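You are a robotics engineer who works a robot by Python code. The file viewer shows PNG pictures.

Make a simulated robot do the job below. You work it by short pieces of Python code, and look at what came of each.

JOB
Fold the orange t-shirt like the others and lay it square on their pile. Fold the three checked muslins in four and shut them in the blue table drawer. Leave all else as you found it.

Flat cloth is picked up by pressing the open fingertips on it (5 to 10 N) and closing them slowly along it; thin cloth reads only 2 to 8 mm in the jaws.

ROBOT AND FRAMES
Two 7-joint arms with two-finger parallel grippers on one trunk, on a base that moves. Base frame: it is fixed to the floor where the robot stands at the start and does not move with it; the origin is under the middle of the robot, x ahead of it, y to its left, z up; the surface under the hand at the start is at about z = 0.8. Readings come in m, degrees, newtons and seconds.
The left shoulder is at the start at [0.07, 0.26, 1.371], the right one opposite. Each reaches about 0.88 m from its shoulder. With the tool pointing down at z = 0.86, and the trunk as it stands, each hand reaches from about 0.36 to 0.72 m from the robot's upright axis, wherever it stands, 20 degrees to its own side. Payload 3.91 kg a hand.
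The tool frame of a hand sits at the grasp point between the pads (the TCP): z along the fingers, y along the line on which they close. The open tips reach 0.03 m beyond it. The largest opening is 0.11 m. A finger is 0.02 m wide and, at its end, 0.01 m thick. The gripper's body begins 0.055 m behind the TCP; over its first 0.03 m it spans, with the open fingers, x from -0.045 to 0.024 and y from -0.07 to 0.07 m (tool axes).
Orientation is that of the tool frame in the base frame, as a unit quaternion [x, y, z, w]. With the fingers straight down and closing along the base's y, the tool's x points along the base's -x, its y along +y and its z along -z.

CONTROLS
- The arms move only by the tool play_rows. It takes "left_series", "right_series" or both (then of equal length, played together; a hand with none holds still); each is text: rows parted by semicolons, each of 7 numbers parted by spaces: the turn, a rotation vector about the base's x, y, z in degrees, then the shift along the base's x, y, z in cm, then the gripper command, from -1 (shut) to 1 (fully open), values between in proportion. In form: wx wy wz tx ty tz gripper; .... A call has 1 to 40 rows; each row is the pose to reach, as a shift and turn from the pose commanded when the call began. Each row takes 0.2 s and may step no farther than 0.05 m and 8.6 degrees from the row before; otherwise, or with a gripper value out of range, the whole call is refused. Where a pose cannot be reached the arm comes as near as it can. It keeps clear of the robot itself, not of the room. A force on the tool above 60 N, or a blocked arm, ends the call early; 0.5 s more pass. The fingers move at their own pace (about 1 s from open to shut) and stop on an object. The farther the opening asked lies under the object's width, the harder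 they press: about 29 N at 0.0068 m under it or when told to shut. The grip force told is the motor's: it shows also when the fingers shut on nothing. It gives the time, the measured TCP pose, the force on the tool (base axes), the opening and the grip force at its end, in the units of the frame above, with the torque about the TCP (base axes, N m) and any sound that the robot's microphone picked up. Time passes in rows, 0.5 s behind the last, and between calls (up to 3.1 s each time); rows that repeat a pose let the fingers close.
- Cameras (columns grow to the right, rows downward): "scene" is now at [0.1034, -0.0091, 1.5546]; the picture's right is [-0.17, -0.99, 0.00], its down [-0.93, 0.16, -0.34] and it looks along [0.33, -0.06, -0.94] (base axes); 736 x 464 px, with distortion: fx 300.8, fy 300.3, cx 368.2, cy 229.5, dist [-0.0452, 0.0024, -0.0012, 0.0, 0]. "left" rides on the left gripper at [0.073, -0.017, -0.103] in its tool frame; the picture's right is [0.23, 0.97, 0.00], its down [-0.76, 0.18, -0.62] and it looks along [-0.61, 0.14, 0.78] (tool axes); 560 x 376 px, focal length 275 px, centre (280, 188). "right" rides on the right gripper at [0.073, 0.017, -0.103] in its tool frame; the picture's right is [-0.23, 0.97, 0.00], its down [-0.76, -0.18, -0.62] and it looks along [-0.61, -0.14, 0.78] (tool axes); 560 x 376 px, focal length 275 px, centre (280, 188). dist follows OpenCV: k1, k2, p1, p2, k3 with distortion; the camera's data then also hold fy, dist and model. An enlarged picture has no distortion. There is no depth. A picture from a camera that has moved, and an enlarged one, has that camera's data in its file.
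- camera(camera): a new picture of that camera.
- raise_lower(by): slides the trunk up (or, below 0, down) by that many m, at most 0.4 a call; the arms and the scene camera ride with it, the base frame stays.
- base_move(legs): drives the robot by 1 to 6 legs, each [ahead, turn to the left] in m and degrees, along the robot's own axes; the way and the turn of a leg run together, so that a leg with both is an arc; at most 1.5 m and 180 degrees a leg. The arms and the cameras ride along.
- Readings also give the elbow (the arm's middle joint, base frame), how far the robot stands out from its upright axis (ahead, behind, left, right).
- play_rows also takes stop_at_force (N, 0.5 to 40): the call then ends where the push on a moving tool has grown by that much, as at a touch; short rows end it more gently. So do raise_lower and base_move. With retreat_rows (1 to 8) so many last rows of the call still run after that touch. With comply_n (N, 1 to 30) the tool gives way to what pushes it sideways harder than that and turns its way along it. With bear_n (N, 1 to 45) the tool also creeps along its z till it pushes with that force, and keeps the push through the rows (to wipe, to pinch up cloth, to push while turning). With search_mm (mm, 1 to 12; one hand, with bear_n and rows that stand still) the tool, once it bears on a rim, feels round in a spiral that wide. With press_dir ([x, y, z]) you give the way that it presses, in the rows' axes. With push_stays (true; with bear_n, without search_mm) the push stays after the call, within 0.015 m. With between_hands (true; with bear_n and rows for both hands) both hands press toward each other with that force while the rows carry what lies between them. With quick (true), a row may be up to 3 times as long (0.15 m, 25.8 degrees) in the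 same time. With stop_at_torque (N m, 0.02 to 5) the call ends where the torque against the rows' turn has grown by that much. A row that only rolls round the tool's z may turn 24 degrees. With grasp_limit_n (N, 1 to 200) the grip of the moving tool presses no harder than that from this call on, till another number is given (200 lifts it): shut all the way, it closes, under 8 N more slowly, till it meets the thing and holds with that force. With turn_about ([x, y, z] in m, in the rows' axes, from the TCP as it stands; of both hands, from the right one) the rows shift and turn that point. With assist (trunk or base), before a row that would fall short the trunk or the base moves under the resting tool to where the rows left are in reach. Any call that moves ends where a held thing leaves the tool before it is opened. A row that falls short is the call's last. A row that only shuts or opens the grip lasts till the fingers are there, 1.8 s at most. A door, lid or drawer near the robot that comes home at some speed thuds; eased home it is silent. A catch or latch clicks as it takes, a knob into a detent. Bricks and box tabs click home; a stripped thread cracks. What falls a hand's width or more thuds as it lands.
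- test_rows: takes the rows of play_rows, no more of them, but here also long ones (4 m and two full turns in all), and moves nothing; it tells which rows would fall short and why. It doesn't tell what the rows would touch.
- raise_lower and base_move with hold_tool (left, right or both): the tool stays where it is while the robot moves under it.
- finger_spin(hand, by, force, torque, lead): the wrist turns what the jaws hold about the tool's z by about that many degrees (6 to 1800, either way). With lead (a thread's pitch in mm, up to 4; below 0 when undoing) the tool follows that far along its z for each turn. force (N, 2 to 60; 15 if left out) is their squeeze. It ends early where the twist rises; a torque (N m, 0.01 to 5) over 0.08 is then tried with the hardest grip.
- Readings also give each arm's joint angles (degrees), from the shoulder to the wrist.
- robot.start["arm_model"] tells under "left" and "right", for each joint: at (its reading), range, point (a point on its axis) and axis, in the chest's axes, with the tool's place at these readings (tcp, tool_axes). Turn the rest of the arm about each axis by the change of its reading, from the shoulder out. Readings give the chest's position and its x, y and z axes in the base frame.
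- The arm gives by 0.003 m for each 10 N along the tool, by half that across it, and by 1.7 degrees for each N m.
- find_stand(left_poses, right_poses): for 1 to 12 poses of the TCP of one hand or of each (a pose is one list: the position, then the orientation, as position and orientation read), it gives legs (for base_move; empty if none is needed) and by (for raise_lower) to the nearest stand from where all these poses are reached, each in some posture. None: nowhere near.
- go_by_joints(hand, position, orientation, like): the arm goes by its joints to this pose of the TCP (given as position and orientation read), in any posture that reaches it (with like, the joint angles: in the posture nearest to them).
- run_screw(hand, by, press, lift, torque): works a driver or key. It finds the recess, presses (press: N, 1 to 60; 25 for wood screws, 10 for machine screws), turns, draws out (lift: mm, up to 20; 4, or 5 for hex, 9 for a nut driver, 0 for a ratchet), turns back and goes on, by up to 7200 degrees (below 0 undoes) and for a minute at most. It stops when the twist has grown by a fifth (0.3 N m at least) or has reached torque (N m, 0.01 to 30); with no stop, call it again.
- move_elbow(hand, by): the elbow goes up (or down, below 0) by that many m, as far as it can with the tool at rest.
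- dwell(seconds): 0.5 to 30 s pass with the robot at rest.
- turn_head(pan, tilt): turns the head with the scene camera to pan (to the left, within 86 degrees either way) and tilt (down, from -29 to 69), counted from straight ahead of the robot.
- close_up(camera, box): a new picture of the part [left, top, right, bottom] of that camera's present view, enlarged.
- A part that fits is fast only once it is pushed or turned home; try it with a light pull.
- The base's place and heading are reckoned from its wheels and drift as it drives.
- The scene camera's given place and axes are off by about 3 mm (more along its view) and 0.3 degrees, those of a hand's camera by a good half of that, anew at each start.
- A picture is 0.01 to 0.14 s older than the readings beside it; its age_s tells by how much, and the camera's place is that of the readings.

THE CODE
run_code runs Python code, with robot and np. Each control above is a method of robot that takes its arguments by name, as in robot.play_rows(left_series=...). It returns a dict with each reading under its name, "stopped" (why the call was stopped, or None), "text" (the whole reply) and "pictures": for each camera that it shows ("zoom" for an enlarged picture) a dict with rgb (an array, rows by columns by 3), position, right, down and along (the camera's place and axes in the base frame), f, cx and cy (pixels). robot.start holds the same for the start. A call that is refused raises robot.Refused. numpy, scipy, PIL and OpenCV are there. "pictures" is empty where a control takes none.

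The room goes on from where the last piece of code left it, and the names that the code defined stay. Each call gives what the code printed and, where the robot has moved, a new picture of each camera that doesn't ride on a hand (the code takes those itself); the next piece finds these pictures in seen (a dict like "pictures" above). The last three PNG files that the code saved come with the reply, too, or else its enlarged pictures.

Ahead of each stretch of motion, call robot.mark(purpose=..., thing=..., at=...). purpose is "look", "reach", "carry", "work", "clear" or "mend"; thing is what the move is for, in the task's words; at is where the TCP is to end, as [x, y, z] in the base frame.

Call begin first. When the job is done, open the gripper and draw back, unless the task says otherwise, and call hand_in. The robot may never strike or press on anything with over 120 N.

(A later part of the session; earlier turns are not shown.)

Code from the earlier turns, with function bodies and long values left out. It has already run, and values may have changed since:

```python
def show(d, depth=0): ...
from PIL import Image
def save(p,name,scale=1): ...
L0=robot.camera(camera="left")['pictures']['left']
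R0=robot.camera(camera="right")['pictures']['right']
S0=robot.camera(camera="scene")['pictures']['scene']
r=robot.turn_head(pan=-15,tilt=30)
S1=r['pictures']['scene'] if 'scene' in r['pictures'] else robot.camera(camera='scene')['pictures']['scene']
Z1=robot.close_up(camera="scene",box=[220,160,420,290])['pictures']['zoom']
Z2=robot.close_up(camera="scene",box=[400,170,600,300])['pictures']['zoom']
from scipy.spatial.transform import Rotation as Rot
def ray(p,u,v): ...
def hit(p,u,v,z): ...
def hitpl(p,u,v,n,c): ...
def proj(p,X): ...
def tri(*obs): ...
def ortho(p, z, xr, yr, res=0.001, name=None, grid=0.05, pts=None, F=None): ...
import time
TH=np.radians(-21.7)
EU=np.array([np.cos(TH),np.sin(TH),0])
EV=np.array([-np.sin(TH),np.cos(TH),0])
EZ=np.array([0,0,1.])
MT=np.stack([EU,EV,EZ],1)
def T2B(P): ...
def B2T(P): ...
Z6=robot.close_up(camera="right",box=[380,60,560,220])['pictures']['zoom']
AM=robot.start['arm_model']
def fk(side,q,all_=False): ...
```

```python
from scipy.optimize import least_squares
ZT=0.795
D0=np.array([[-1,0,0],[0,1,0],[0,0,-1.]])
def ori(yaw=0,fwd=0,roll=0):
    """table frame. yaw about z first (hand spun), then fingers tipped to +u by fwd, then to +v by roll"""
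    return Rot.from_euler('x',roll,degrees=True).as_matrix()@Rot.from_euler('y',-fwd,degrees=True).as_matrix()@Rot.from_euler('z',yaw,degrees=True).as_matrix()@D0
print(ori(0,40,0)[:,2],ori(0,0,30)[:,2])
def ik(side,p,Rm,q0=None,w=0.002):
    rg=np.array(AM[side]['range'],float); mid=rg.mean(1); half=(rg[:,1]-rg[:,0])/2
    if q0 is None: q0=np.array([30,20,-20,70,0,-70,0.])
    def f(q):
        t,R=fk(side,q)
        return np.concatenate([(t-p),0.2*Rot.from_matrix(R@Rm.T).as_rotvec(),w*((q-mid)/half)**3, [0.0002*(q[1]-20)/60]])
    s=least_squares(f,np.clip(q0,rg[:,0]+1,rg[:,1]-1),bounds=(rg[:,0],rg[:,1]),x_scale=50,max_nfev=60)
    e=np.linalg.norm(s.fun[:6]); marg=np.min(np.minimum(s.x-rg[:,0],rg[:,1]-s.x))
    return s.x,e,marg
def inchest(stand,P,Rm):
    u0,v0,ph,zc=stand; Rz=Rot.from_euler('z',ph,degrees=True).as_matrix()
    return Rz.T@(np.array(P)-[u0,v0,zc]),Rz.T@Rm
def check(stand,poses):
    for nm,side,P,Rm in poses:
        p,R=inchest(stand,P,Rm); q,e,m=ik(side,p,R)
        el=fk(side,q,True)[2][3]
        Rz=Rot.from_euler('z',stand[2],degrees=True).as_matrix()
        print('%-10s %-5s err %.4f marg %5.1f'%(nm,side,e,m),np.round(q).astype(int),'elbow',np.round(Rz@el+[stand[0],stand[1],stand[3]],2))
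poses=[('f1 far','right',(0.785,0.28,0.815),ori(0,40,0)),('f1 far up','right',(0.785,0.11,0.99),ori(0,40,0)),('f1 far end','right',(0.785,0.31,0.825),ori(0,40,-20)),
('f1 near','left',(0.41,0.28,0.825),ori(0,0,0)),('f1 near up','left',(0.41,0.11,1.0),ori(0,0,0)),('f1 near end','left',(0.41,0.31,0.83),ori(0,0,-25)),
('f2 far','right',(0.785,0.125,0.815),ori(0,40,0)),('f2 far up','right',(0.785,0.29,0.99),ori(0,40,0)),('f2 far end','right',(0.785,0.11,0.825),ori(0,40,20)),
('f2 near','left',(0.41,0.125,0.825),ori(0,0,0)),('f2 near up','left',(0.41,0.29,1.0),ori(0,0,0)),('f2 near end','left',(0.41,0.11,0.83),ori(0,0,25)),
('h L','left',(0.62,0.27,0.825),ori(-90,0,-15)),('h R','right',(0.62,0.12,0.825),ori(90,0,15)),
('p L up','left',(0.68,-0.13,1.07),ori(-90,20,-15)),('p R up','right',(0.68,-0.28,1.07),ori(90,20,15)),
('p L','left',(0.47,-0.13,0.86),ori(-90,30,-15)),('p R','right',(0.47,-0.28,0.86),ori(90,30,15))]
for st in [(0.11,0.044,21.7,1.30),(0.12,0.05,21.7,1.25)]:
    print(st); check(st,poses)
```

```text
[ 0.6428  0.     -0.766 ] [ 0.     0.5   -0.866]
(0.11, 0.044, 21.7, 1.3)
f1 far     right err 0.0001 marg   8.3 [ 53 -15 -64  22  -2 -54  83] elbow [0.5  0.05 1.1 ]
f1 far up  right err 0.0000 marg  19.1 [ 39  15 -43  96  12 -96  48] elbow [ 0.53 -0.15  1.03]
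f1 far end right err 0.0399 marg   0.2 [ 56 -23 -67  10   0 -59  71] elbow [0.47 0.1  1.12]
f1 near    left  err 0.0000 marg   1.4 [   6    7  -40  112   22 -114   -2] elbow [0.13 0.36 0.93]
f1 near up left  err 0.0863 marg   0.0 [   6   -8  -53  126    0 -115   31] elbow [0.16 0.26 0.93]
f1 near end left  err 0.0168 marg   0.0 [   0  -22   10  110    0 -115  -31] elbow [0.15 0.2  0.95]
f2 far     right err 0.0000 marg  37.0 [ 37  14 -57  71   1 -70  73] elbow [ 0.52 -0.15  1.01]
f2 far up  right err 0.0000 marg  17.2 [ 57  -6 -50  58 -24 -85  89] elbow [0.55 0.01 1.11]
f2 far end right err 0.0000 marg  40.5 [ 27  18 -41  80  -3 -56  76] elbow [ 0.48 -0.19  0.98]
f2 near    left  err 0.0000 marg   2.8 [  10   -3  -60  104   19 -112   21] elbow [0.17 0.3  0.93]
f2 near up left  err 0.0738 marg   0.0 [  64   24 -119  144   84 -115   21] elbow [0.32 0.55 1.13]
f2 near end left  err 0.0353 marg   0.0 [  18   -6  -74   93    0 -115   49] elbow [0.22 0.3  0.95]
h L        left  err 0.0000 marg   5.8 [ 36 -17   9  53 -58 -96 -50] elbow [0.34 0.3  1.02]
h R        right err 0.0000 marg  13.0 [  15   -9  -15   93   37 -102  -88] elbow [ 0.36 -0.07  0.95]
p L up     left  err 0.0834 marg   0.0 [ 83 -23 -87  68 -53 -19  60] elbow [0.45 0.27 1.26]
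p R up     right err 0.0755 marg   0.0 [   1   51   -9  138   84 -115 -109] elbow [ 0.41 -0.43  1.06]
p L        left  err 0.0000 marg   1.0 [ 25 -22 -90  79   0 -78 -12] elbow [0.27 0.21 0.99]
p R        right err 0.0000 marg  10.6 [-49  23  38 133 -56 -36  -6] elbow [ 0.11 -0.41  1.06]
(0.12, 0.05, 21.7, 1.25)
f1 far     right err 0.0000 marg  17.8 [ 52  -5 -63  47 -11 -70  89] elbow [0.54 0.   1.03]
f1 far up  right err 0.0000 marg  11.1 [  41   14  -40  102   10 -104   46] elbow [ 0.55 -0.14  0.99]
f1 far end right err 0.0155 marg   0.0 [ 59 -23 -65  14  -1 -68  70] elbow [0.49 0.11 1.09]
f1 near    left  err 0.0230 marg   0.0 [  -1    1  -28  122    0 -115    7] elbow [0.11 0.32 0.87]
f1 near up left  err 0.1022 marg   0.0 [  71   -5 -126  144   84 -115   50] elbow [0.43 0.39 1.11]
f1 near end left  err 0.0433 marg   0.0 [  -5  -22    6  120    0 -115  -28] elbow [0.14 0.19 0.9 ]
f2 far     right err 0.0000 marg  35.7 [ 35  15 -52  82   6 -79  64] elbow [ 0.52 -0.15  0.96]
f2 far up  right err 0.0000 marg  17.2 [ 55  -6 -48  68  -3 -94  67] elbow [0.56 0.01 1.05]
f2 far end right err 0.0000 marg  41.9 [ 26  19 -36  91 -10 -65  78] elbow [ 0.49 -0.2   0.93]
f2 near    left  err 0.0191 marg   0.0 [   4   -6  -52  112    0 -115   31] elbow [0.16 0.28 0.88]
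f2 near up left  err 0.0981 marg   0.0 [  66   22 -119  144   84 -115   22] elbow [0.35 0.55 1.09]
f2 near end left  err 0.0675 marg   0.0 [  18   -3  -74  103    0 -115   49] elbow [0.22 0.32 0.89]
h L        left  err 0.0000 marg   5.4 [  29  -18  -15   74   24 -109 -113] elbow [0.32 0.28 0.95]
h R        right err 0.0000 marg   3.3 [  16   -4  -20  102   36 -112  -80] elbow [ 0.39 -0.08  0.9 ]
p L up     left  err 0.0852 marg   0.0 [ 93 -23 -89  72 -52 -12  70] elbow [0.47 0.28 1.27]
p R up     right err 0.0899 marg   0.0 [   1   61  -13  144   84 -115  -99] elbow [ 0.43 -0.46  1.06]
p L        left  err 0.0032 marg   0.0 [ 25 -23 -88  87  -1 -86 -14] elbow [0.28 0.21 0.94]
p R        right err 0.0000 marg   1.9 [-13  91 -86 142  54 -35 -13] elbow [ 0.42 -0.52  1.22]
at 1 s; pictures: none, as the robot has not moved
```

```python
def sidefold_poses(tn,tf,roll=20):
    return [('f1 far','right',(0.785,0.28,0.815),ori(0,tf,0)),('f1 far up','right',(0.785,0.11,0.99),ori(0,tf,0)),('f1 far end','right',(0.785,0.30,0.825),ori(0,tf,-roll/2)),
('f1 near','left',(0.40,0.28,0.825),ori(0,tn,0)),('f1 near up','left',(0.40,0.11,0.99),ori(0,tn,-10)),('f1 near end','left',(0.40,0.30,0.83),ori(0,tn,-roll)),
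('f2 far','right',(0.785,0.125,0.815),ori(0,tf,0)),('f2 far up','right',(0.785,0.29,0.99),ori(0,tf,0)),('f2 far end','right',(0.785,0.11,0.825),ori(0,tf,roll)),
('f2 near','left',(0.40,0.125,0.825),ori(0,tn,0)),('f2 near up','left',(0.40,0.29,0.99),ori(0,tn,0)),('f2 near end','left',(0.40,0.11,0.83),ori(0,tn,roll/2))]
def score(st,poses):
    out=[]
    for nm,side,P,Rm in poses:
        p,R=inchest(st,P,Rm); q,e,m=ik(side,p,R)
        out.append(m if e<0.001 else -e*1000)
    return np.round(out).astype(int)
t0=time.time()
for d in (0.08,0.12,0.15):
  for zc in (1.28,1.33,1.38):
    for tn in (20,35):
        st=(0.929*d,0.37*d,21.7,zc)
        print(d,zc,tn,score(st,sidefold_poses(tn,42)))
print(time.time()-t0)
```

```text
0.08 1.28 20 [-14  23 -35  19 -24   8  35  15  40  16 -20   8]
0.08 1.28 35 [-14  23 -35  21   4  23  35  15  40  25   0  14]
0.08 1.33 20 [-36  29 -55  29   0  29  32  13  38  26  -6  16]
0.08 1.33 35 [-36  29 -55  30  13  32  32  13  38  33   5  22]
0.08 1.38 20 [-60  36 -78  40  10  26  26   9  35  31   6  25]
0.08 1.38 35 [-60  36 -78  39  19  41  26   9  35  30  12  26]
0.12 1.28 20 [ 13  17 -10  19 -19   9  38  18  42  15 -24   5]
0.12 1.28 35 [ 13  17 -10  17   0  18  38  18  42  20 -26   9]
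0.12 1.33 20 [ -9  24 -29  27  -2  30  36  18  40  24   0  14]
0.12 1.33 35 [ -9  24 -29  26  10  27  36  18  40  28   0  17]
0.12 1.38 20 [-34  31 -52  37   9  30  32  17  39  33   7  22]
0.12 1.38 35 [-34  31 -52  35  16  36  32  17  39  25   7  24]
0.15 1.28 20 [ 18  14   8  16 -16  10  38  20  43  13 -41   3]
0.15 1.28 35 [ 18  14   8  14   0  15  38  20  43  16 -46   6]
0.15 1.33 20 [ 12  21 -11  24  -2  26  37  20  42  22  -5  11]
0.15 1.33 35 [ 12  21 -11  24   7  24  37  20  42  24 -17  13]
0.15 1.38 20 [-15  28 -34  33   9  33  34  20  39  31   6  20]
0.15 1.38 35 [-15  28 -34  33  14  33  34  20  39  24   4  21]
10.885661125183105
at 1 s; pictures: none, as the robot has not moved
```

```python
from scipy.interpolate import PchipInterpolator
ST={'r':r if 'left_position' in r else robot.start}
ST['r']=robot.start
GR={'left':0.11,'right':0.11}
def upd(r):
    if 'left_position' in r: ST['r']=r
    return r
def cur(side):
    r=ST['r']; return B2T(r[side+'_position']), MT.T@Rot.from_quat(r[side+'_orientation']).as_matrix()
def brief(r=None):
    r=r or ST['r']
    print('t',r['time_s'],'stopped',r['stopped'],'base',r['robot x, y, heading'],'chest z',r['chest position'][2])
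    for s in ('left','right'):
        p=B2T(r[s+'_position']); R=MT.T@Rot.from_quat(r[s+'_orientation']).as_matrix()
        print(' ',s,np.round(p,4),'z',np.round(R[:,2],2),'y',np.round(R[:,1],2),'F',np.round(B2T(r[s+'_ft_force']),1),'open',r[s+'_opening'],'gf',r[s+'_finger_force'],'q',np.round(r[s+'_joint angles']).astype(int),'el',np.round(B2T(r[s+'_elbow']),2))
    known=('time_s','left_','right_','trunk travel','robot x','stands out','chest ','head pan')
    for l in r['text'].split('\n'):
        if not l.startswith(known): print('  >',l)
def gcmd(w): return float(np.clip(2*w/0.11-1,-1,1))
def fmt(side,seq):
    p0,R0_=cur(side); rows=[]
    for p,R,w in seq:
        rv=T2B(Rot.from_matrix(R@R0_.T).as_rotvec(degrees=True)); d=T2B(np.array(p)-p0)*100
        rows.append('%.2f %.2f %.2f %.3f %.3f %.3f %.3f'%(*rv,*d,gcmd(w)))
    return '; '.join(rows)
def plan(L=None,R=None,v=0.04,w=7.0,ease=True,start=None,nmin=2):
    """waypoints (p,R,opening); None keeps the earlier value. Returns dense rows per hand."""
    W={}
    for s,wp in (('left',L),('right',R)):
        if wp is None: continue
        if start and s in start: lst=[start[s]]
        else: p0,R0_=cur(s); lst=[(p0,R0_,GR[s])]
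        for p,Rm,g in wp:
            lst.append((np.array(p,float) if p is not None else lst[-1][0],Rm if Rm is not None else lst[-1][1],g if g is not None else lst[-1][2]))
        W[s]=lst
    n=len(next(iter(W.values()))); assert all(len(x)==n for x in W.values())
    c=[max(max(np.linalg.norm(x[i+1][0]-x[i][0])/v,np.degrees(Rot.from_matrix(x[i+1][1]@x[i][1].T).magnitude())/w,abs(x[i+1][2]-x[i][2])/0.03,0.3) for x in W.values()) for i in range(n-1)]
    S=np.concatenate([[0],np.cumsum(c)]); N=max(nmin,int(np.ceil(S[-1]))+(2 if ease else 0))
    while True:
        wt=np.ones(N)
        if ease and N>=4: wt[0]=wt[-1]=0.35; wt[1]=wt[-2]=min(0.75,wt[1])
        ss=np.cumsum(wt)/wt.sum()*S[-1]; out={}; ok=True
        for s,x in W.items():
            P=PchipInterpolator(S,np.array([a[0] for a in x]))(ss)
            Rm=x[len(x)//2][1]
            RV=PchipInterpolator(S,np.array([Rot.from_matrix(a[1]@Rm.T).as_rotvec() for a in x]))(ss)
            G=np.interp(ss,S,[a[2] for a in x])
            seq=[(P[i],Rot.from_rotvec(RV[i]).as_matrix()@Rm,G[i]) for i in range(N)]
            pr=x[0]
            for q in seq:
                if np.linalg.norm(q[0]-pr[0])>min(0.048,v*1.3) or np.degrees(Rot.from_matrix(q[1]@pr[1].T).magnitude())>8.3: ok=False
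                pr=q
            out[s]=seq
        if ok: return out
        N+=1
def args(pl,a=0,b=None): return {s+'_series':fmt(s,q[a:b]) for s,q in pl.items()}
def test(pl):
    n=len(next(iter(pl.values()))); k=int(np.ceil(n/40))
    pl2={s:q[::-1][::k][::-1] for s,q in pl.items()}
    t=robot.test_rows(**args(pl2)); print(n,'rows:',t['text'][:900]); return t
def play(pl,quiet=False,**kw):
    n=len(next(iter(pl.values()))); k=int(np.ceil(n/40)); m=int(np.ceil(n/k))
    for a in range(0,n,m):
        r=upd(robot.play_rows(**args(pl,a,a+m),**kw))
        for s,q in pl.items(): GR[s]=q[min(a+m,n)-1][2]
        if r['stopped']: break
    if not quiet or r['stopped']: brief(r)
    return r
def mark(purpose,thing,p): robot.mark(purpose=purpose,thing=thing,at=[round(float(a),4) for a in T2B(p)])
def snap(c): return robot.camera(camera=c)['pictures'][c]
def poses2(tn,tf):
    return [('R far','right',(0.786,0.105,0.825),ori(0,tf,0)),('R far up','right',(0.786,0.28,1.0),ori(0,tf,0)),('R far end','right',(0.786,0.07,0.83),ori(0,tf,22)),
('R near','left',(0.404,0.105,0.825),ori(0,tn,0)),('R near up','left',(0.404,0.225,0.945),ori(0,tn,0)),('R near end','left',(0.404,0.07,0.83),ori(0,tn,15)),
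('L far','right',(0.786,0.23,0.825),ori(0,tf,0)),('L far up','right',(0.786,0.06,0.99),ori(0,tf,0)),('L far end','right',(0.786,0.24,0.83),ori(0,tf,-15)),
('L near','left',(0.404,0.23,0.825),ori(0,tn,0)),('L near up','left',(0.404,0.11,0.945),ori(0,tn,0)),('L near end','left',(0.404,0.24,0.83),ori(0,tn,-22))]
for d in (0.10,0.12,0.14):
  for zc in (1.29,1.32,1.35):
    for tn in (15,25):
        st=(0.929*d,0.37*d,21.7,zc)
        print(d,zc,tn,score(st,poses2(tn,40)))
```

```text
0.1 1.29 15 [ 39  17  43  13 -21   2  21  20   5  15 -25  10]
0.1 1.29 25 [39 17 43 20  2  6 21 20  5 24 -4  6]
0.1 1.32 15 [ 38  17  42  19  -7   7  17  24 -12  21  -9  10]
0.1 1.32 25 [ 38  17  42  25   8  11  17  24 -12  28   4  30]
0.1 1.35 15 [ 36  17  42  24   3  12  -1  28 -25  26   2  26]
0.1 1.35 25 [ 36  17  42  31  14  16  -1  28 -25  34  10  35]
0.12 1.29 15 [ 39  18  43  13 -17   1  24  17  14  15 -28  10]
0.12 1.29 25 [39 18 43 19  1  4 24 17 14 21 -8  7]
0.12 1.32 15 [ 39  19  43  18  -9   6  21  22   6  20 -12  11]
0.12 1.32 25 [39 19 43 24  7  9 21 22  6 26  3 27]
0.12 1.35 15 [ 37  19  43  24   3  11  17  26 -12  26   1  31]
0.12 1.35 25 [ 37  19  43  29  13  14  17  26 -12  31   8  32]
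0.14 1.29 15 [ 39  19  45  12 -13  -2  26  15  17  15 -30  11]
0.14 1.29 25 [ 39  19  45  17   0   3  26  15  17  19 -12  19]
0.14 1.32 15 [ 39  20  44  17  -6   5  24  20  14  20 -14  12]
0.14 1.32 25 [39 20 44 22  7  8 24 20 14 24  1 24]
0.14 1.35 15 [39 20 43 23  2 10 21 24  6 26  1 29]
0.14 1.35 25 [39 20 43 28 11 12 21 24  6 30  7 30]
at 1 s; pictures: none, as the robot has not moved
```

```python
dB=np.array([0.929*0.13,0.37*0.13,-0.04])
hovL=np.array([0.404,0.105,0.875]); hovR=np.array([0.76,0.105,0.885])
pl=plan(L=[((0.288,0.125,0.87),None,0.095),(hovL-dB+[0.015,0.02,0],ori(0,28,0),0.045)],
        R=[((0.41,-0.06,0.885),None,0.095),(hovR-dB,ori(0,40,0),0.045)])
t=test(pl)
```

```text
13 rows: right hand would fall short: row 2, 3, 4, 5, 6 (row 2: the arm would meet the robot's body; short by 0.02 m and 0.0 degrees; another posture of the arm reaches the last pose; with assist the robot looks for a place from which the rows are in reach)
at 1 s; pictures: scene
```

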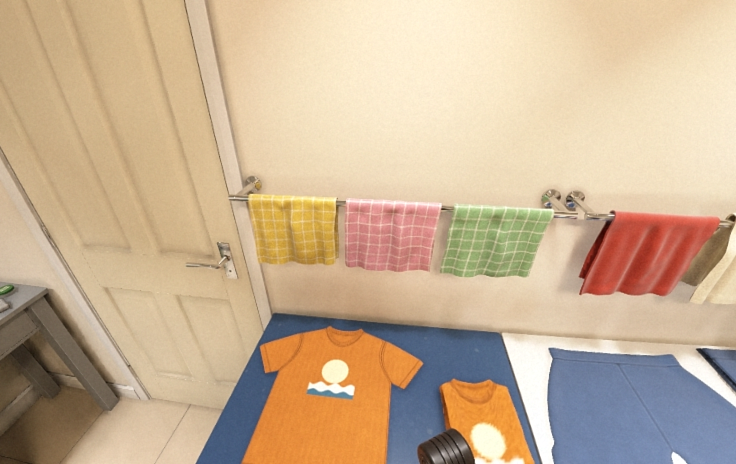

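```python
pl=plan(L=[((0.295,0.125,0.865),ori(12,12,0),0.095),(hovL-dB+[0.015,0.02,0],ori(0,28,0),0.045)],
        R=[((0.43,-0.055,0.875),ori(14,14,0),0.095),(hovR-dB,ori(0,40,0),0.045)])
t=test(pl)
for s in pl:
    q=np.array(ST['r'][s+'_joint angles'])
    for p,R_,g in pl[s]:
        q,e,m=ik(s,*inchest((0,0,21.7,1.371),p,R_),q0=q); print(s,np.round(p,3),np.round(q).astype(int),round(e,4))
```

```text
11 rows: every row is in reach
left [0.289 0.132 0.83 ] [  4   2 -54 100  20 -99  33] 0.0
left [0.292 0.13  0.844] [  5   4 -57 104  19 -98  34] 0.0
left [0.294 0.127 0.86 ] [  6   7 -61 108  17 -97  36] 0.0
left [0.296 0.122 0.871] [  8   9 -64 110  14 -96  40] 0.0
left [0.296 0.117 0.882] [ 10  10 -66 113   9 -95  45] 0.0
left [0.297 0.111 0.892] [ 12  11 -69 114   4 -94  51] 0.0
left [0.298 0.104 0.9  ] [ 14  12 -72 116  -2 -94  57] 0.0
left [0.298 0.096 0.907] [ 17  12 -74 116  -8 -94  64] 0.0
left [0.298 0.088 0.912] [ 19  11 -77 117 -12 -94  70] 0.0
left [0.298 0.08  0.915] [ 21  11 -79 116 -14 -95  73] 0.0
left [0.298 0.077 0.915] [ 21  10 -80 116 -15 -95  75] 0.0
right [ 0.386 -0.071  0.846] [  -7   13  -29  115   29 -102    3] 0.0
right [ 0.4   -0.066  0.857] [  -5   16  -32  116   27 -101   11] 0.0
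right [ 0.421 -0.059  0.87 ] [ -2  19 -36 117  24 -99  22] 0.0
right [ 0.444 -0.049  0.881] [  2  21 -39 116  20 -97  31] 0.0
right [ 0.47  -0.037  0.891] [  6  23 -42 115  16 -95  40] 0.0
right [ 0.498 -0.023  0.9  ] [ 11  24 -45 112  12 -94  48] 0.0
right [ 0.529 -0.007  0.908] [ 17  24 -48 108  11 -92  55] 0.0
right [0.562 0.011 0.915] [ 23  23 -53 103  13 -89  57] 0.0
right [0.597 0.032 0.921] [ 27  21 -56  96  22 -86  52] 0.0
right [0.626 0.049 0.924] [ 30  18 -56  90  26 -82  48] 0.0
right [0.639 0.057 0.925] [ 31  16 -55  87  25 -80  49] 0.0
at 1 s; pictures: scene
```

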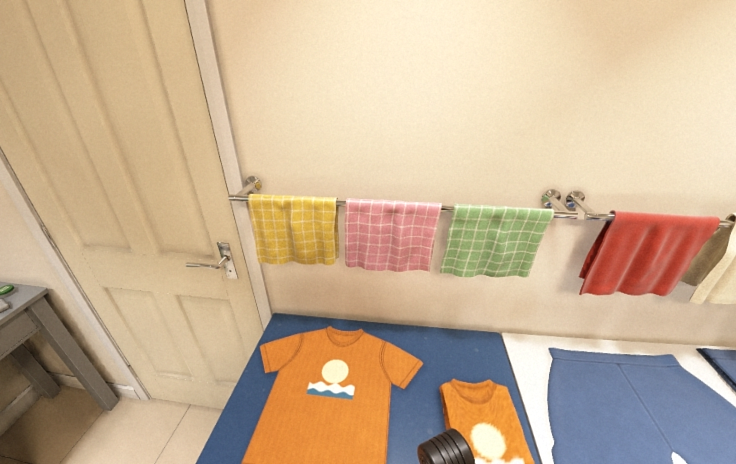

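```python
def tst(Lw,Rw,off=np.zeros(3)):
    a={}
    if Lw: a['left_series']=fmt('left',[(np.array(p)-off,R_,0.045) for p,R_ in Lw])
    if Rw: a['right_series']=fmt('right',[(np.array(p)-off,R_,0.045) for p,R_ in Rw])
    print(robot.test_rows(**a)['text'][:1200])
for tn in (28,35):
  for dz in (-0.04,-0.02):
    dB_=np.array([0.929*0.13,0.37*0.13,dz])
    P=poses2(tn,40)
    Rw=[(np.array((0.43,-0.055,0.875))+dB_,ori(14,14,0)),(hovR,ori(0,40,0))]+[(p[2],p[3]) for p in P if p[1]=='right']
    Lw=[(np.array((0.295,0.125,0.865))+dB_,ori(12,12,0)),(hovL+[0.015,0.02,0],ori(0,tn,0))]+[(p[2],p[3]) for p in P if p[1]=='left']
    print(tn,dz); tst(Lw,Rw,dB_)
```

```text
28 -0.04
left hand would fall short: row 8 (row 8: the arm would meet the robot's body; short by 0.058 m and 7.0 degrees; another posture of the arm reaches the last pose; with assist the robot looks for a place from which the rows are in reach)
28 -0.02
right hand would fall short: row 8 (row 8: the arm is stretched; short by 0.009 m and 1.0 degrees; the last pose is in reach with the trunk moved by -0.15 m; with assist the robot looks for a place from which the rows are in reach)
35 -0.04
every row is in reach
35 -0.02
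right hand would fall short: row 8 (row 8: the arm is stretched; short by 0.009 m and 1.0 degrees; the last pose is in reach with the trunk moved by -0.15 m; with assist the robot looks for a place from which the rows are in reach)
at 1 s; pictures: scene
```

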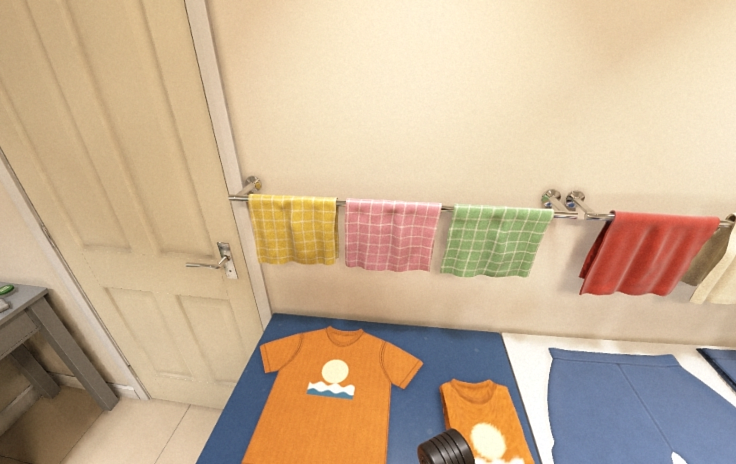

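```python
pl=plan(L=[((0.295,0.125,0.865),ori(12,14,0),0.095),(hovL-dB+[0.0,0.005,0],ori(0,35,0),0.045)],
        R=[((0.43,-0.055,0.875),ori(14,14,0),0.095),(hovR-dB+[-0.02,-0.02,0],ori(0,40,0),0.045)])
t=test(pl)
if 'every row' in t['text']:
    mark("reach","the orange t-shirt",hovL)
    play(pl)
    r=upd(robot.base_move(legs=[[0.13,0]])); brief()
    if not r['stopped']:
        r=upd(robot.raise_lower(by=-0.04)); brief()
        r=upd(robot.turn_head(pan=-15,tilt=52))
        S2=snap('scene'); L2=snap('left'); R2=snap('right')
        save(S2,'S2.png',2); save(L2,'L2.png',1.5); save(R2,'R2.png',1.5)
```

```text
10 rows: every row is in reach
t 4.0 stopped None base [0.0013, 0.0004, -0.1] chest z 1.3713
  left [0.2834 0.0625 0.9147] z [ 0.57  0.   -0.82] y [0. 1. 0.] F [ 0.   0.5 -0.1] open 0.045 gf 0.1 q [  38    8 -106  117   -6  -96   94] el [0.17 0.37 1.07]
  right [0.6195 0.037  0.9252] z [ 0.65  0.   -0.76] y [-0.  1.  0.] F [-0.5 -0.2  0.5] open 0.0447 gf 0.0 q [ 31  23 -58  94   8 -83  69] el [ 0.39 -0.26  1.07]
  > left joints allow a turn about the tool's z of: [290.0, -90.0]
  > right joints allow a turn about the tool's z of: [190.0, -360.0]
t 5.5 stopped None base [0.1286, -0.0019, -0.1] chest z 1.3714
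  left [0.4011 0.1097 0.9157] z [ 0.57  0.   -0.82] y [0. 1. 0.] F [-0.1  0.2 -0.1] open 0.045 gf 0.0 q [  38    8 -106  117   -6  -96   94] el [0.29 0.42 1.07]
  right [0.7369 0.084  0.9267] z [ 0.65  0.   -0.76] y [-0.  1.  0.] F [-0.7 -0.2  0.6] open 0.0447 gf 0.0 q [ 31  23 -58  94   8 -83  69] el [ 0.51 -0.21  1.07]
t 6.6 stopped None base [0.1288, -0.0019, -0.1] chest z 1.3312
  left [0.4031 0.1105 0.8754] z [ 0.57  0.   -0.82] y [0. 1. 0.] F [ 0.   0.5 -0.1] open 0.045 gf 0.0 q [  38    8 -106  117   -6  -96   94] el [0.29 0.42 1.03]
  right [0.7391 0.0847 0.8853] z [ 0.65  0.   -0.76] y [-0.  1.  0.] F [-0.6  0.1  0.7] open 0.0447 gf 0.0 q [ 31  23 -58  94   8 -83  69] el [ 0.51 -0.21  1.03]
at 8 s; pictures: scene, S2.png, L2.png, R2.png
```

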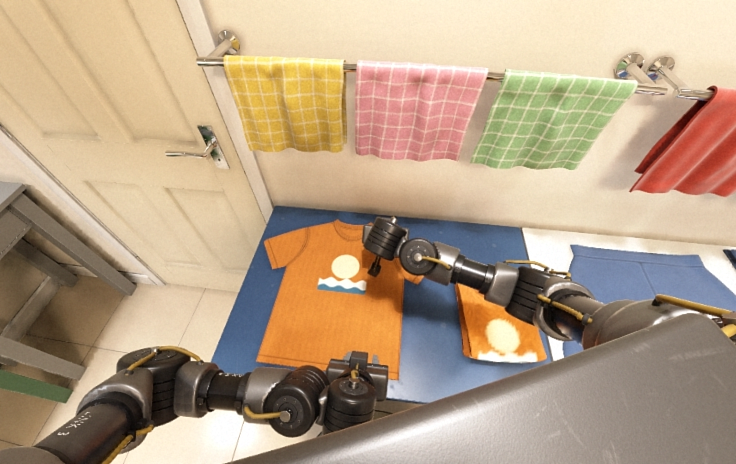

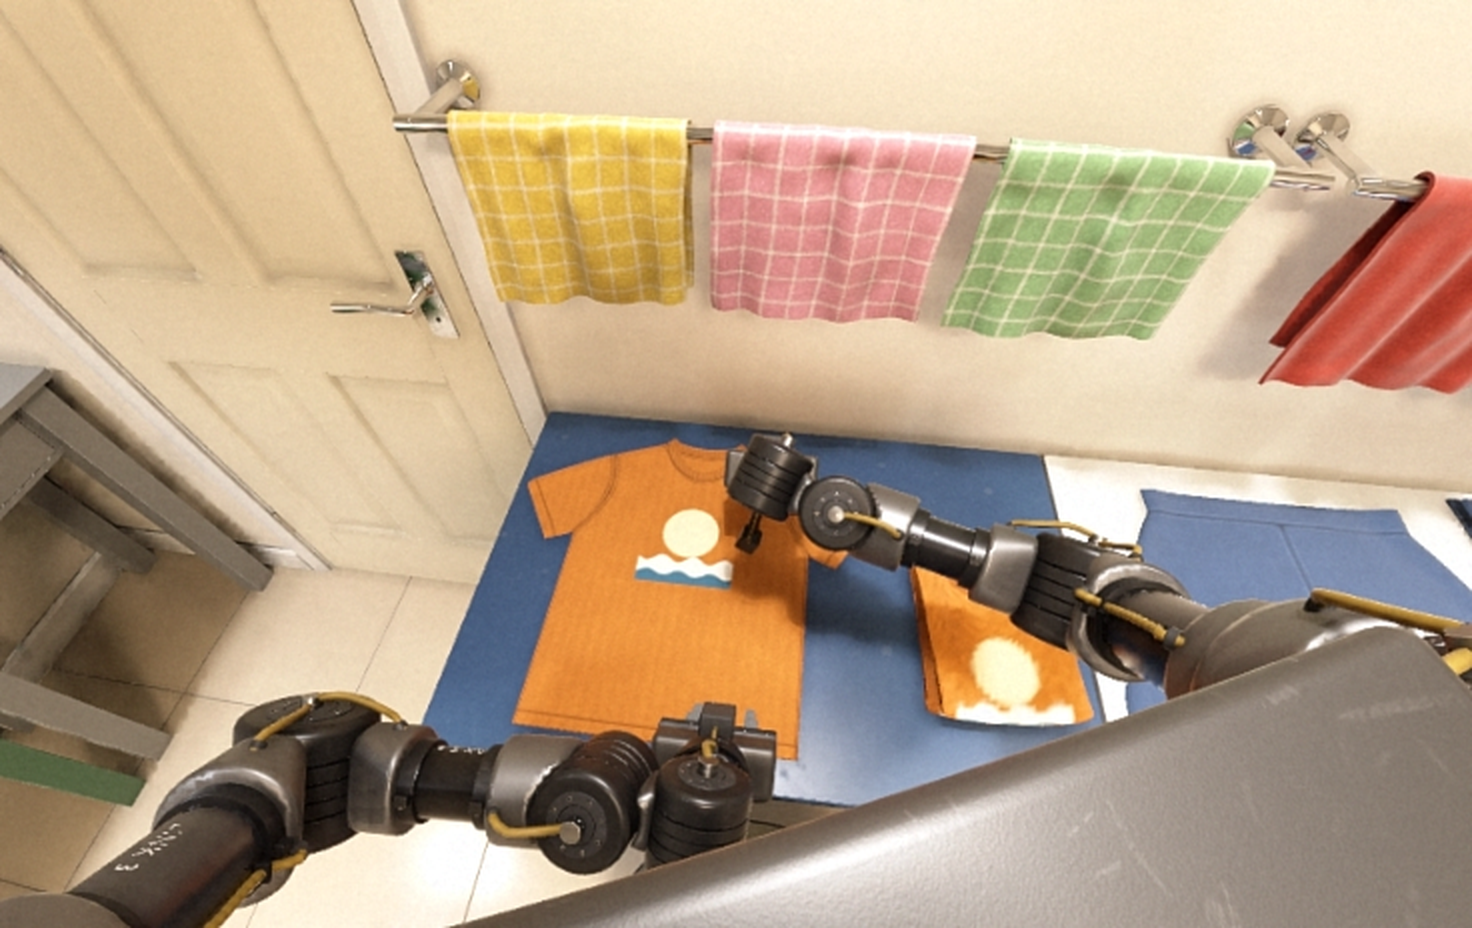

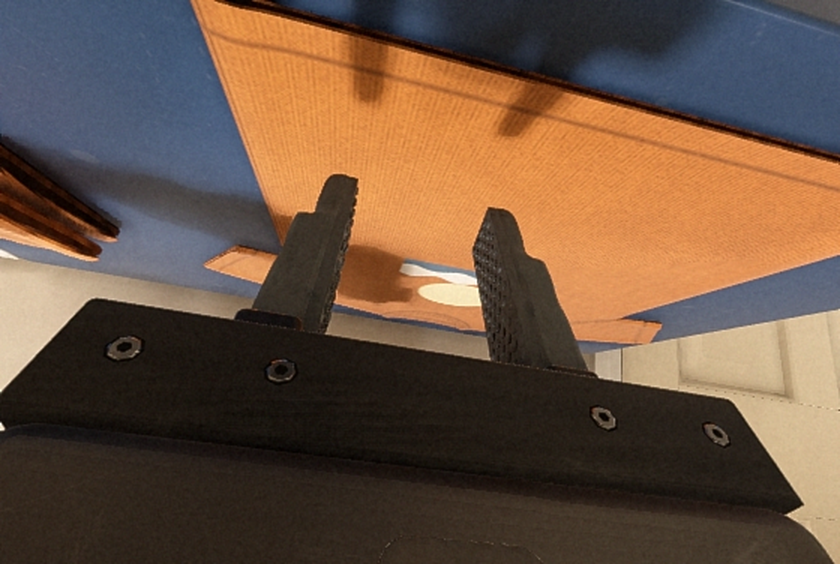

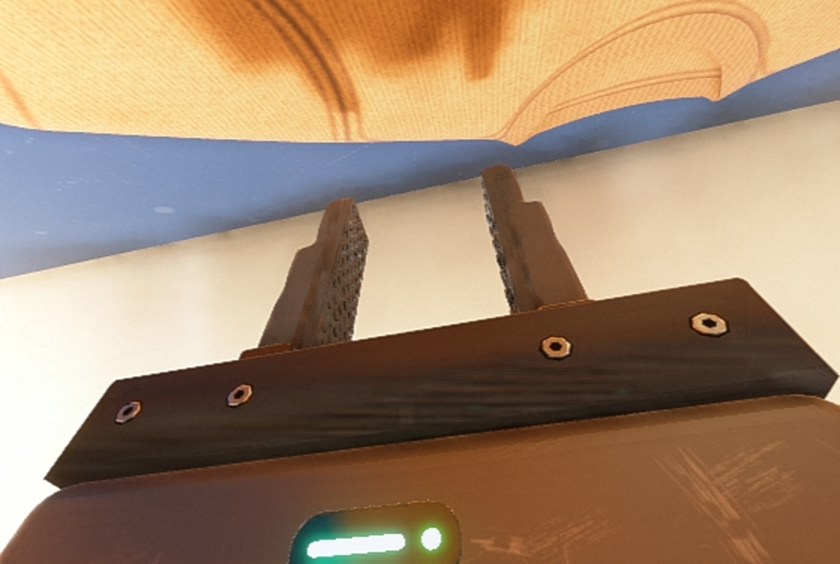

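```python
def savef(p,name,scale=1.5):
    Image.fromarray(np.asarray(p['rgb']).astype(np.uint8)[::-1,::-1]).resize((int(p['rgb'].shape[1]*scale),int(p['rgb'].shape[0]*scale)),Image.LANCZOS).save(name)
def tt(*o):
    X,e=tri(*o); return np.round(B2T(X),4),np.round(e,4)
print('collarL',tt((R2,716/1.5,101/1.5),(S2,674/2,439/2)))
print('sleeveL low',tt((L2,661/1.5,323/1.5),(S2,546/2,539/2)))
print('railL',tt((S2,396/2,123/2),(Z1,48,133)))
print('railR',tt((S2,1331/2,183/2),(Z2,638,161)))
print('Ytl',tt((S2,448/2,113/2),(Z1,120,123)),'Ybl',tt((S2,500/2,301/2),(Z1,155,366)),'Ybr',tt((S2,685/2,301/2),(Z1,424,366)))
print('Pbl',tt((S2,710/2,307/2),(Z1,461,373)),'Pbr',tt((S2,917/2,321/2),(Z2,114,354)))
print('Gbl',tt((S2,944/2,326/2),(Z2,151,360)),'Gbr',tt((S2,1151/2,338/2),(Z2,462,375)))
print('table BL',tt((S2,549/2,412/2),(S0,582/2,137/2)),'BR',tt((S2,1043/2,456/2),(S0,1059/2,217/2)))
Zp=robot.close_up(camera="scene",box=[430,265,590,375])['pictures']['zoom']
ortho(S2,0.798,(0.3,0.92),(-0.40,0.50),res=0.0008,name='o0.png',F=T2B);
a=ortho(R2,0.798,(0.68,0.9),(-0.1,0.35),res=0.0005,name='oR.png',F=T2B,grid=0.02);
a=ortho(L2,0.798,(0.34,0.56),(-0.1,0.35),res=0.0005,name='oL.png',F=T2B,grid=0.02);
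```

```text
collarL (array([0.8445, 0.246 , 0.7981]), array([0.0015, 0.0015]))
sleeveL low (array([0.6361, 0.3903, 0.8057]), array([0.0006, 0.0006]))
railL (array([0.8172, 0.4831, 1.2839]), array([0.0002, 0.0002]))
railR (array([ 0.7946, -0.3815,  1.2932]), array([0.0008, 0.0008]))
Ytl (array([0.8185, 0.4245, 1.2943]), array([0.0001, 0.0001])) Ybl (array([0.796 , 0.4271, 1.0871]), array([0.0006, 0.0006])) Ybr (array([0.8168, 0.2048, 1.0905]), array([0., 0.]))
Pbl (array([0.8223, 0.1756, 1.081 ]), array([0.0007, 0.0007])) Pbr (array([ 0.7697, -0.056 ,  1.1236]), array([0.0001, 0.0001]))
Gbl (array([ 0.7559, -0.0814,  1.1309]), array([0., 0.])) Gbr (array([ 0.7953, -0.3189,  1.1076]), array([0.0001, 0.0001]))
table BL (array([0.8816, 0.4672, 0.7925]), array([0.0003, 0.0003])) BR (array([ 0.8514, -0.3198,  0.8253]), array([0.0022, 0.0022]))
at 8 s; pictures: o0.png, oR.png, oL.png
```

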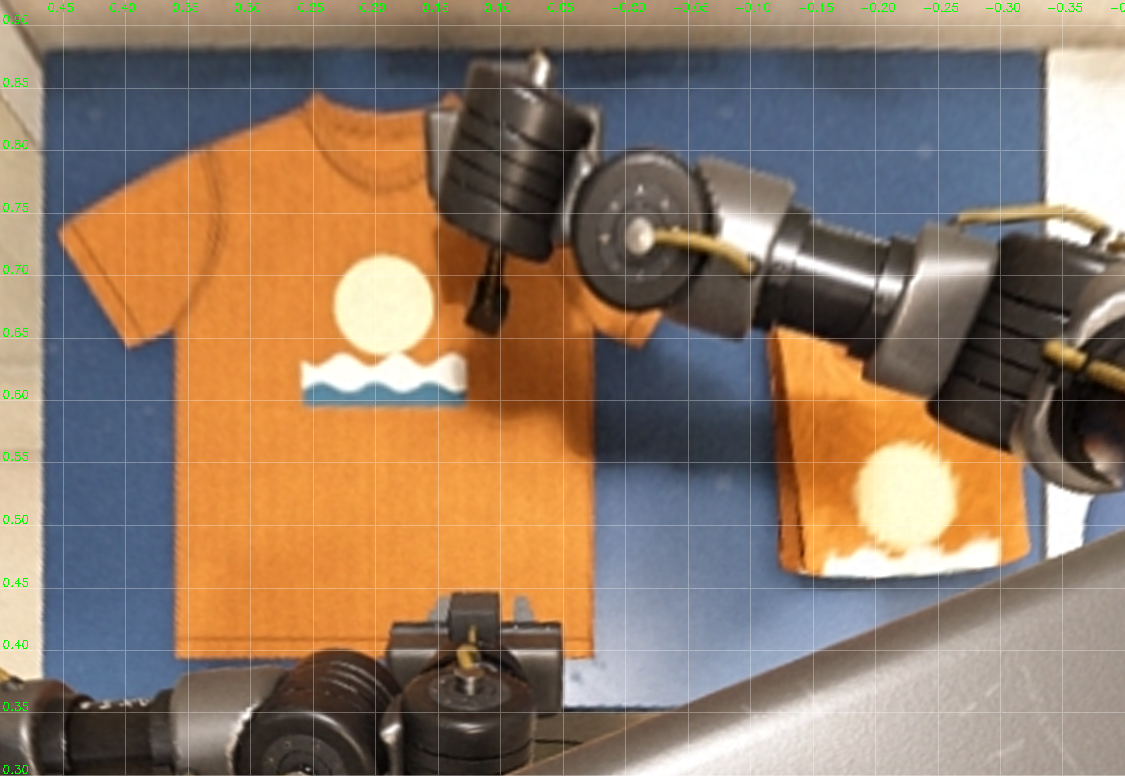

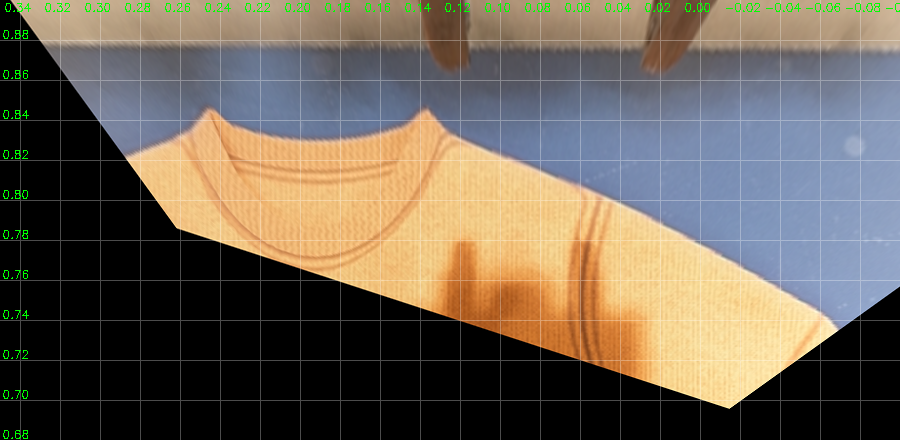

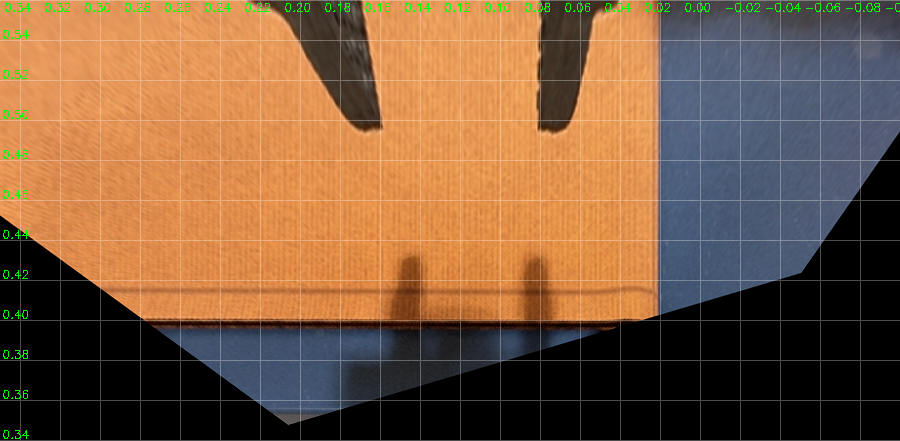

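```python
a=robot.close_up(camera="left",box=[110,0,230,80])
a=robot.close_up(camera="left",box=[0,80,210,220])
a=robot.close_up(camera="right",box=[310,30,430,110])
```

```text
at 8 s; pictures: 035_zoom.png, 036_zoom.png, 037_zoom.png
```

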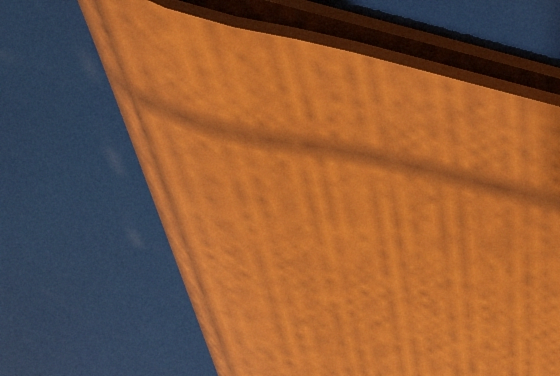

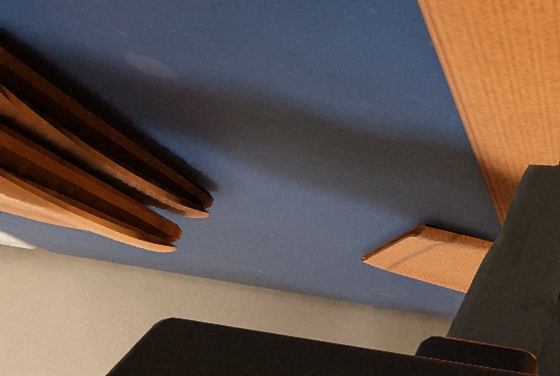

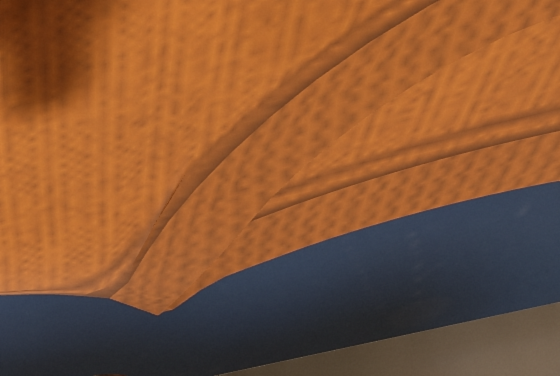

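```python
def pinch(sides,N=8,w0=None,wait=5,nclose=8,shift=None,pd=(0,0,-1)):
    a={}
    for s in sides:
        w=w0 or GR[s]; rows=['0 0 0 0 0 0 %.3f'%gcmd(w)]*wait
        for i in range(1,nclose+1):
            d=T2B(shift[s])*100*i/nclose if shift and s in shift else np.zeros(3)
            rows.append('0 0 0 %.3f %.3f %.3f %.3f'%(*d,gcmd(w*(1-i/nclose))))
        rows+= [rows[-1]]*2
        a[s+'_series']='; '.join(rows); GR[s]=0.0
    r=upd(robot.play_rows(**a,bear_n=N,press_dir=list(pd))); brief(r); return r
mark("reach","the orange t-shirt",(0.403,0.108,0.828))
pl=plan(L=[((0.403,0.109,0.862),ori(0,35,0),0.045),((0.403,0.108,0.835),None,None)],R=[((0.782,0.105,0.86),ori(0,40,0),0.045),((0.789,0.108,0.834),None,None)],v=0.025)
play(pl)
L3=snap('left'); R3=snap('right'); savef(L3,'L.png'); savef(R3,'R.png')
```

```text
t 9.4 stopped None base [0.1288, -0.0019, -0.1] chest z 1.3312
  left [0.403  0.1081 0.8342] z [ 0.57  0.   -0.82] y [0. 1. 0.] F [-0.1  0.1  0.2] open 0.045 gf 0.0 q [  41    6 -113  110   -6  -90  101] el [0.31 0.42 1.04]
  right [0.7889 0.1078 0.8342] z [ 0.65  0.   -0.76] y [-0.  1.  0.] F [-0.5 -0.1  0.8] open 0.0447 gf 0.0 q [ 34  16 -56  74   7 -69  67] el [ 0.52 -0.16  1.03]
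  > left joints allow a turn about the tool's z of: [320.0, -130.0]
  > right joints allow a turn about the tool's z of: [130.0, -360.0]
at 9 s; pictures: scene, L.png, R.png
```

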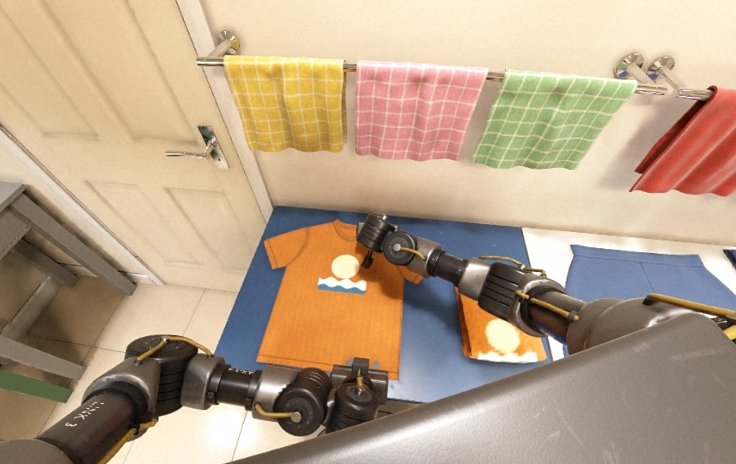

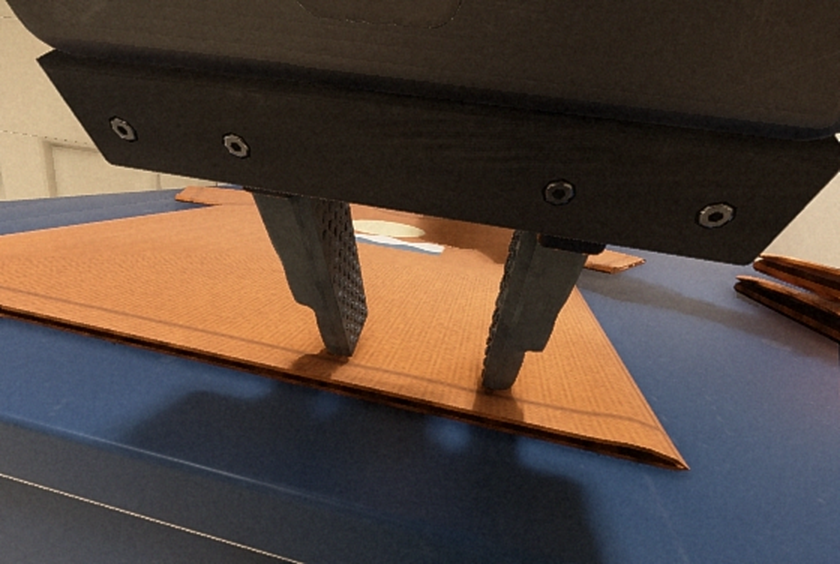

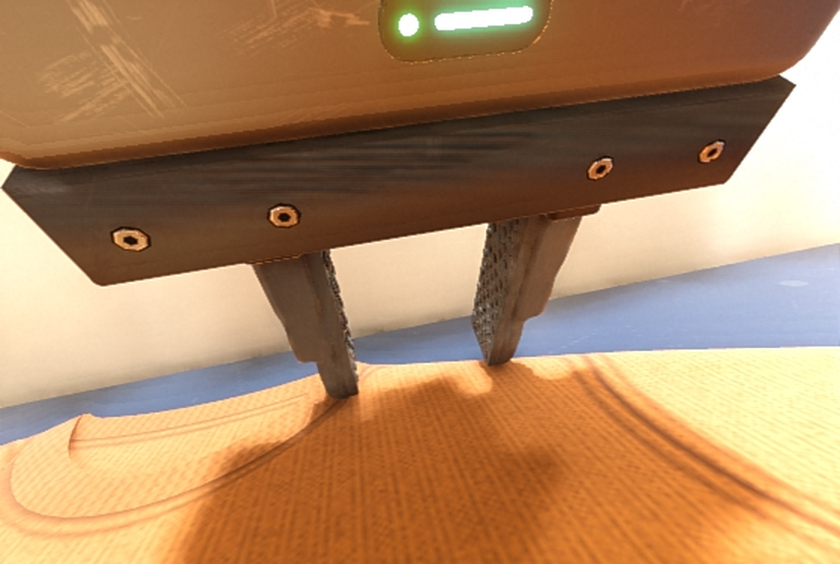

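```python
mark("work","the orange t-shirt",(0.403,0.108,0.826))
r=pinch(['left','right'],N=8)
L3=snap('left'); R3=snap('right'); savef(L3,'L.png'); savef(R3,'R.png')
```

```text
t 14.4 stopped None base [0.1289, -0.0019, -0.1] chest z 1.3312
  left [0.4025 0.1081 0.8324] z [ 0.58 -0.   -0.81] y [ 0.    1.   -0.01] F [0.8 1.  8. ] open 0.0036 gf 28.9 q [  42    6 -115  110   -6  -90  103] el [0.31 0.41 1.04]
  right [0.7879 0.1096 0.8312] z [ 0.65  0.   -0.76] y [-0.  1.  0.] F [-0.7  0.1  7.9] open 0.0039 gf 29.0 q [ 34  15 -56  73   8 -68  67] el [ 0.51 -0.16  1.03]
  > left joints allow a turn about the tool's z of: [320.0, -130.0]
  > right joints allow a turn about the tool's z of: [130.0, -360.0]
at 14 s; pictures: scene, L.png, R.png
```

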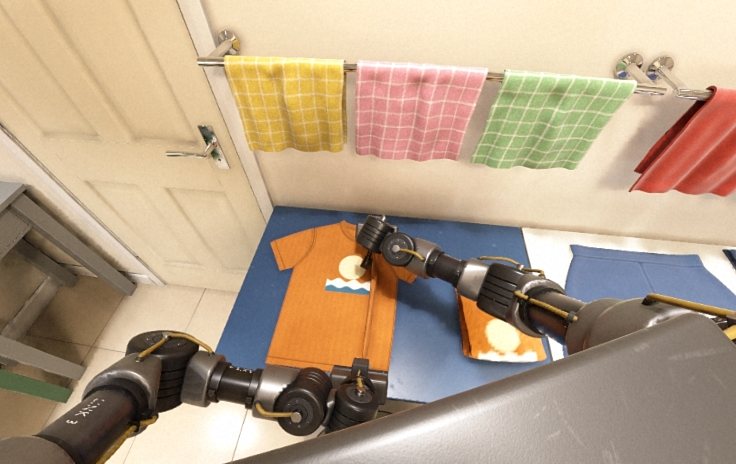

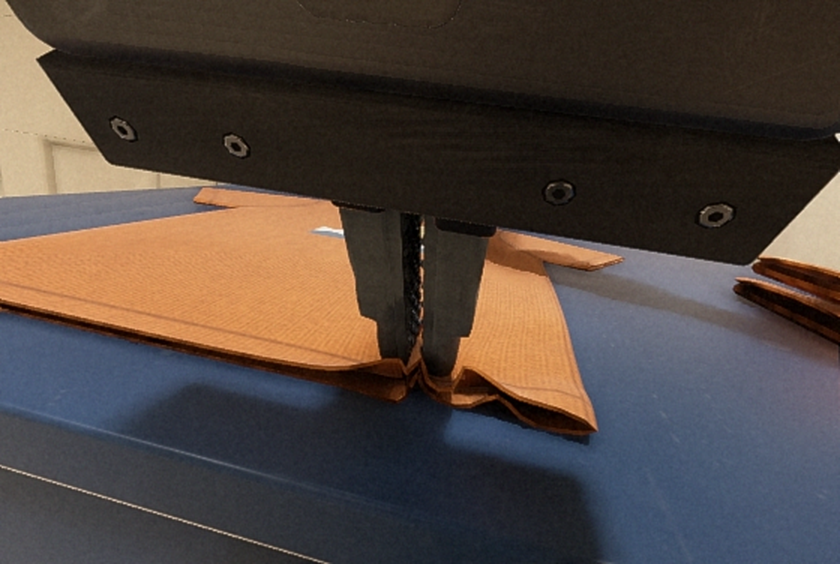

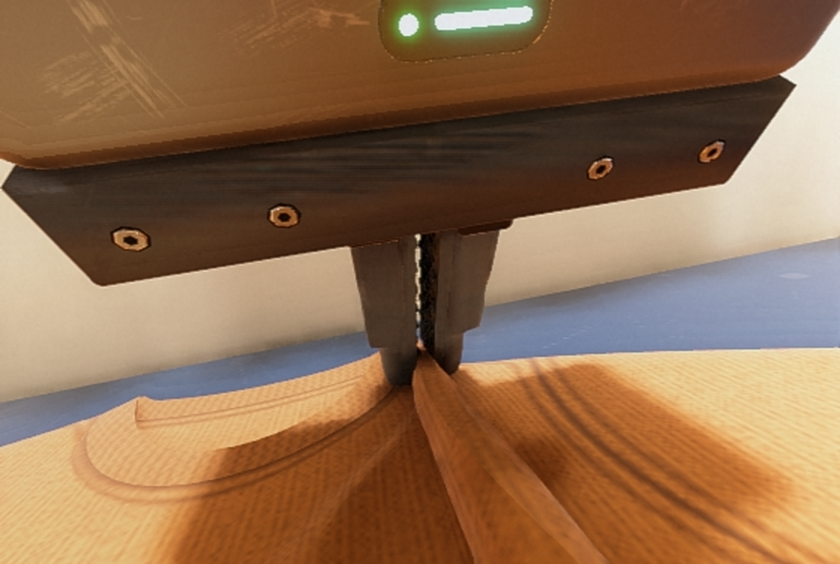

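```python
def zoomf(c,box,name):
    # box given in the flipped 1.5x picture
    l,t,r_,b=box; bb=[int(560-r_/1.5),int(376-b/1.5),int(560-l/1.5),int(376-t/1.5)]
    z=robot.close_up(camera=c,box=bb)['pictures']['zoom']; savef(z,name,1.5); return z
z=zoomf('left',[320,300,620,480],'zl.png')
z=zoomf('right',[320,300,560,460],'zr.png')
S3=snap('scene')
ZT=0.80
ortho(S3,0.803,(0.3,0.92),(-0.40,0.50),res=0.0008,name='o0.png',F=T2B);
```

```text
at 14 s; pictures: zl.png, zr.png, o0.png
```

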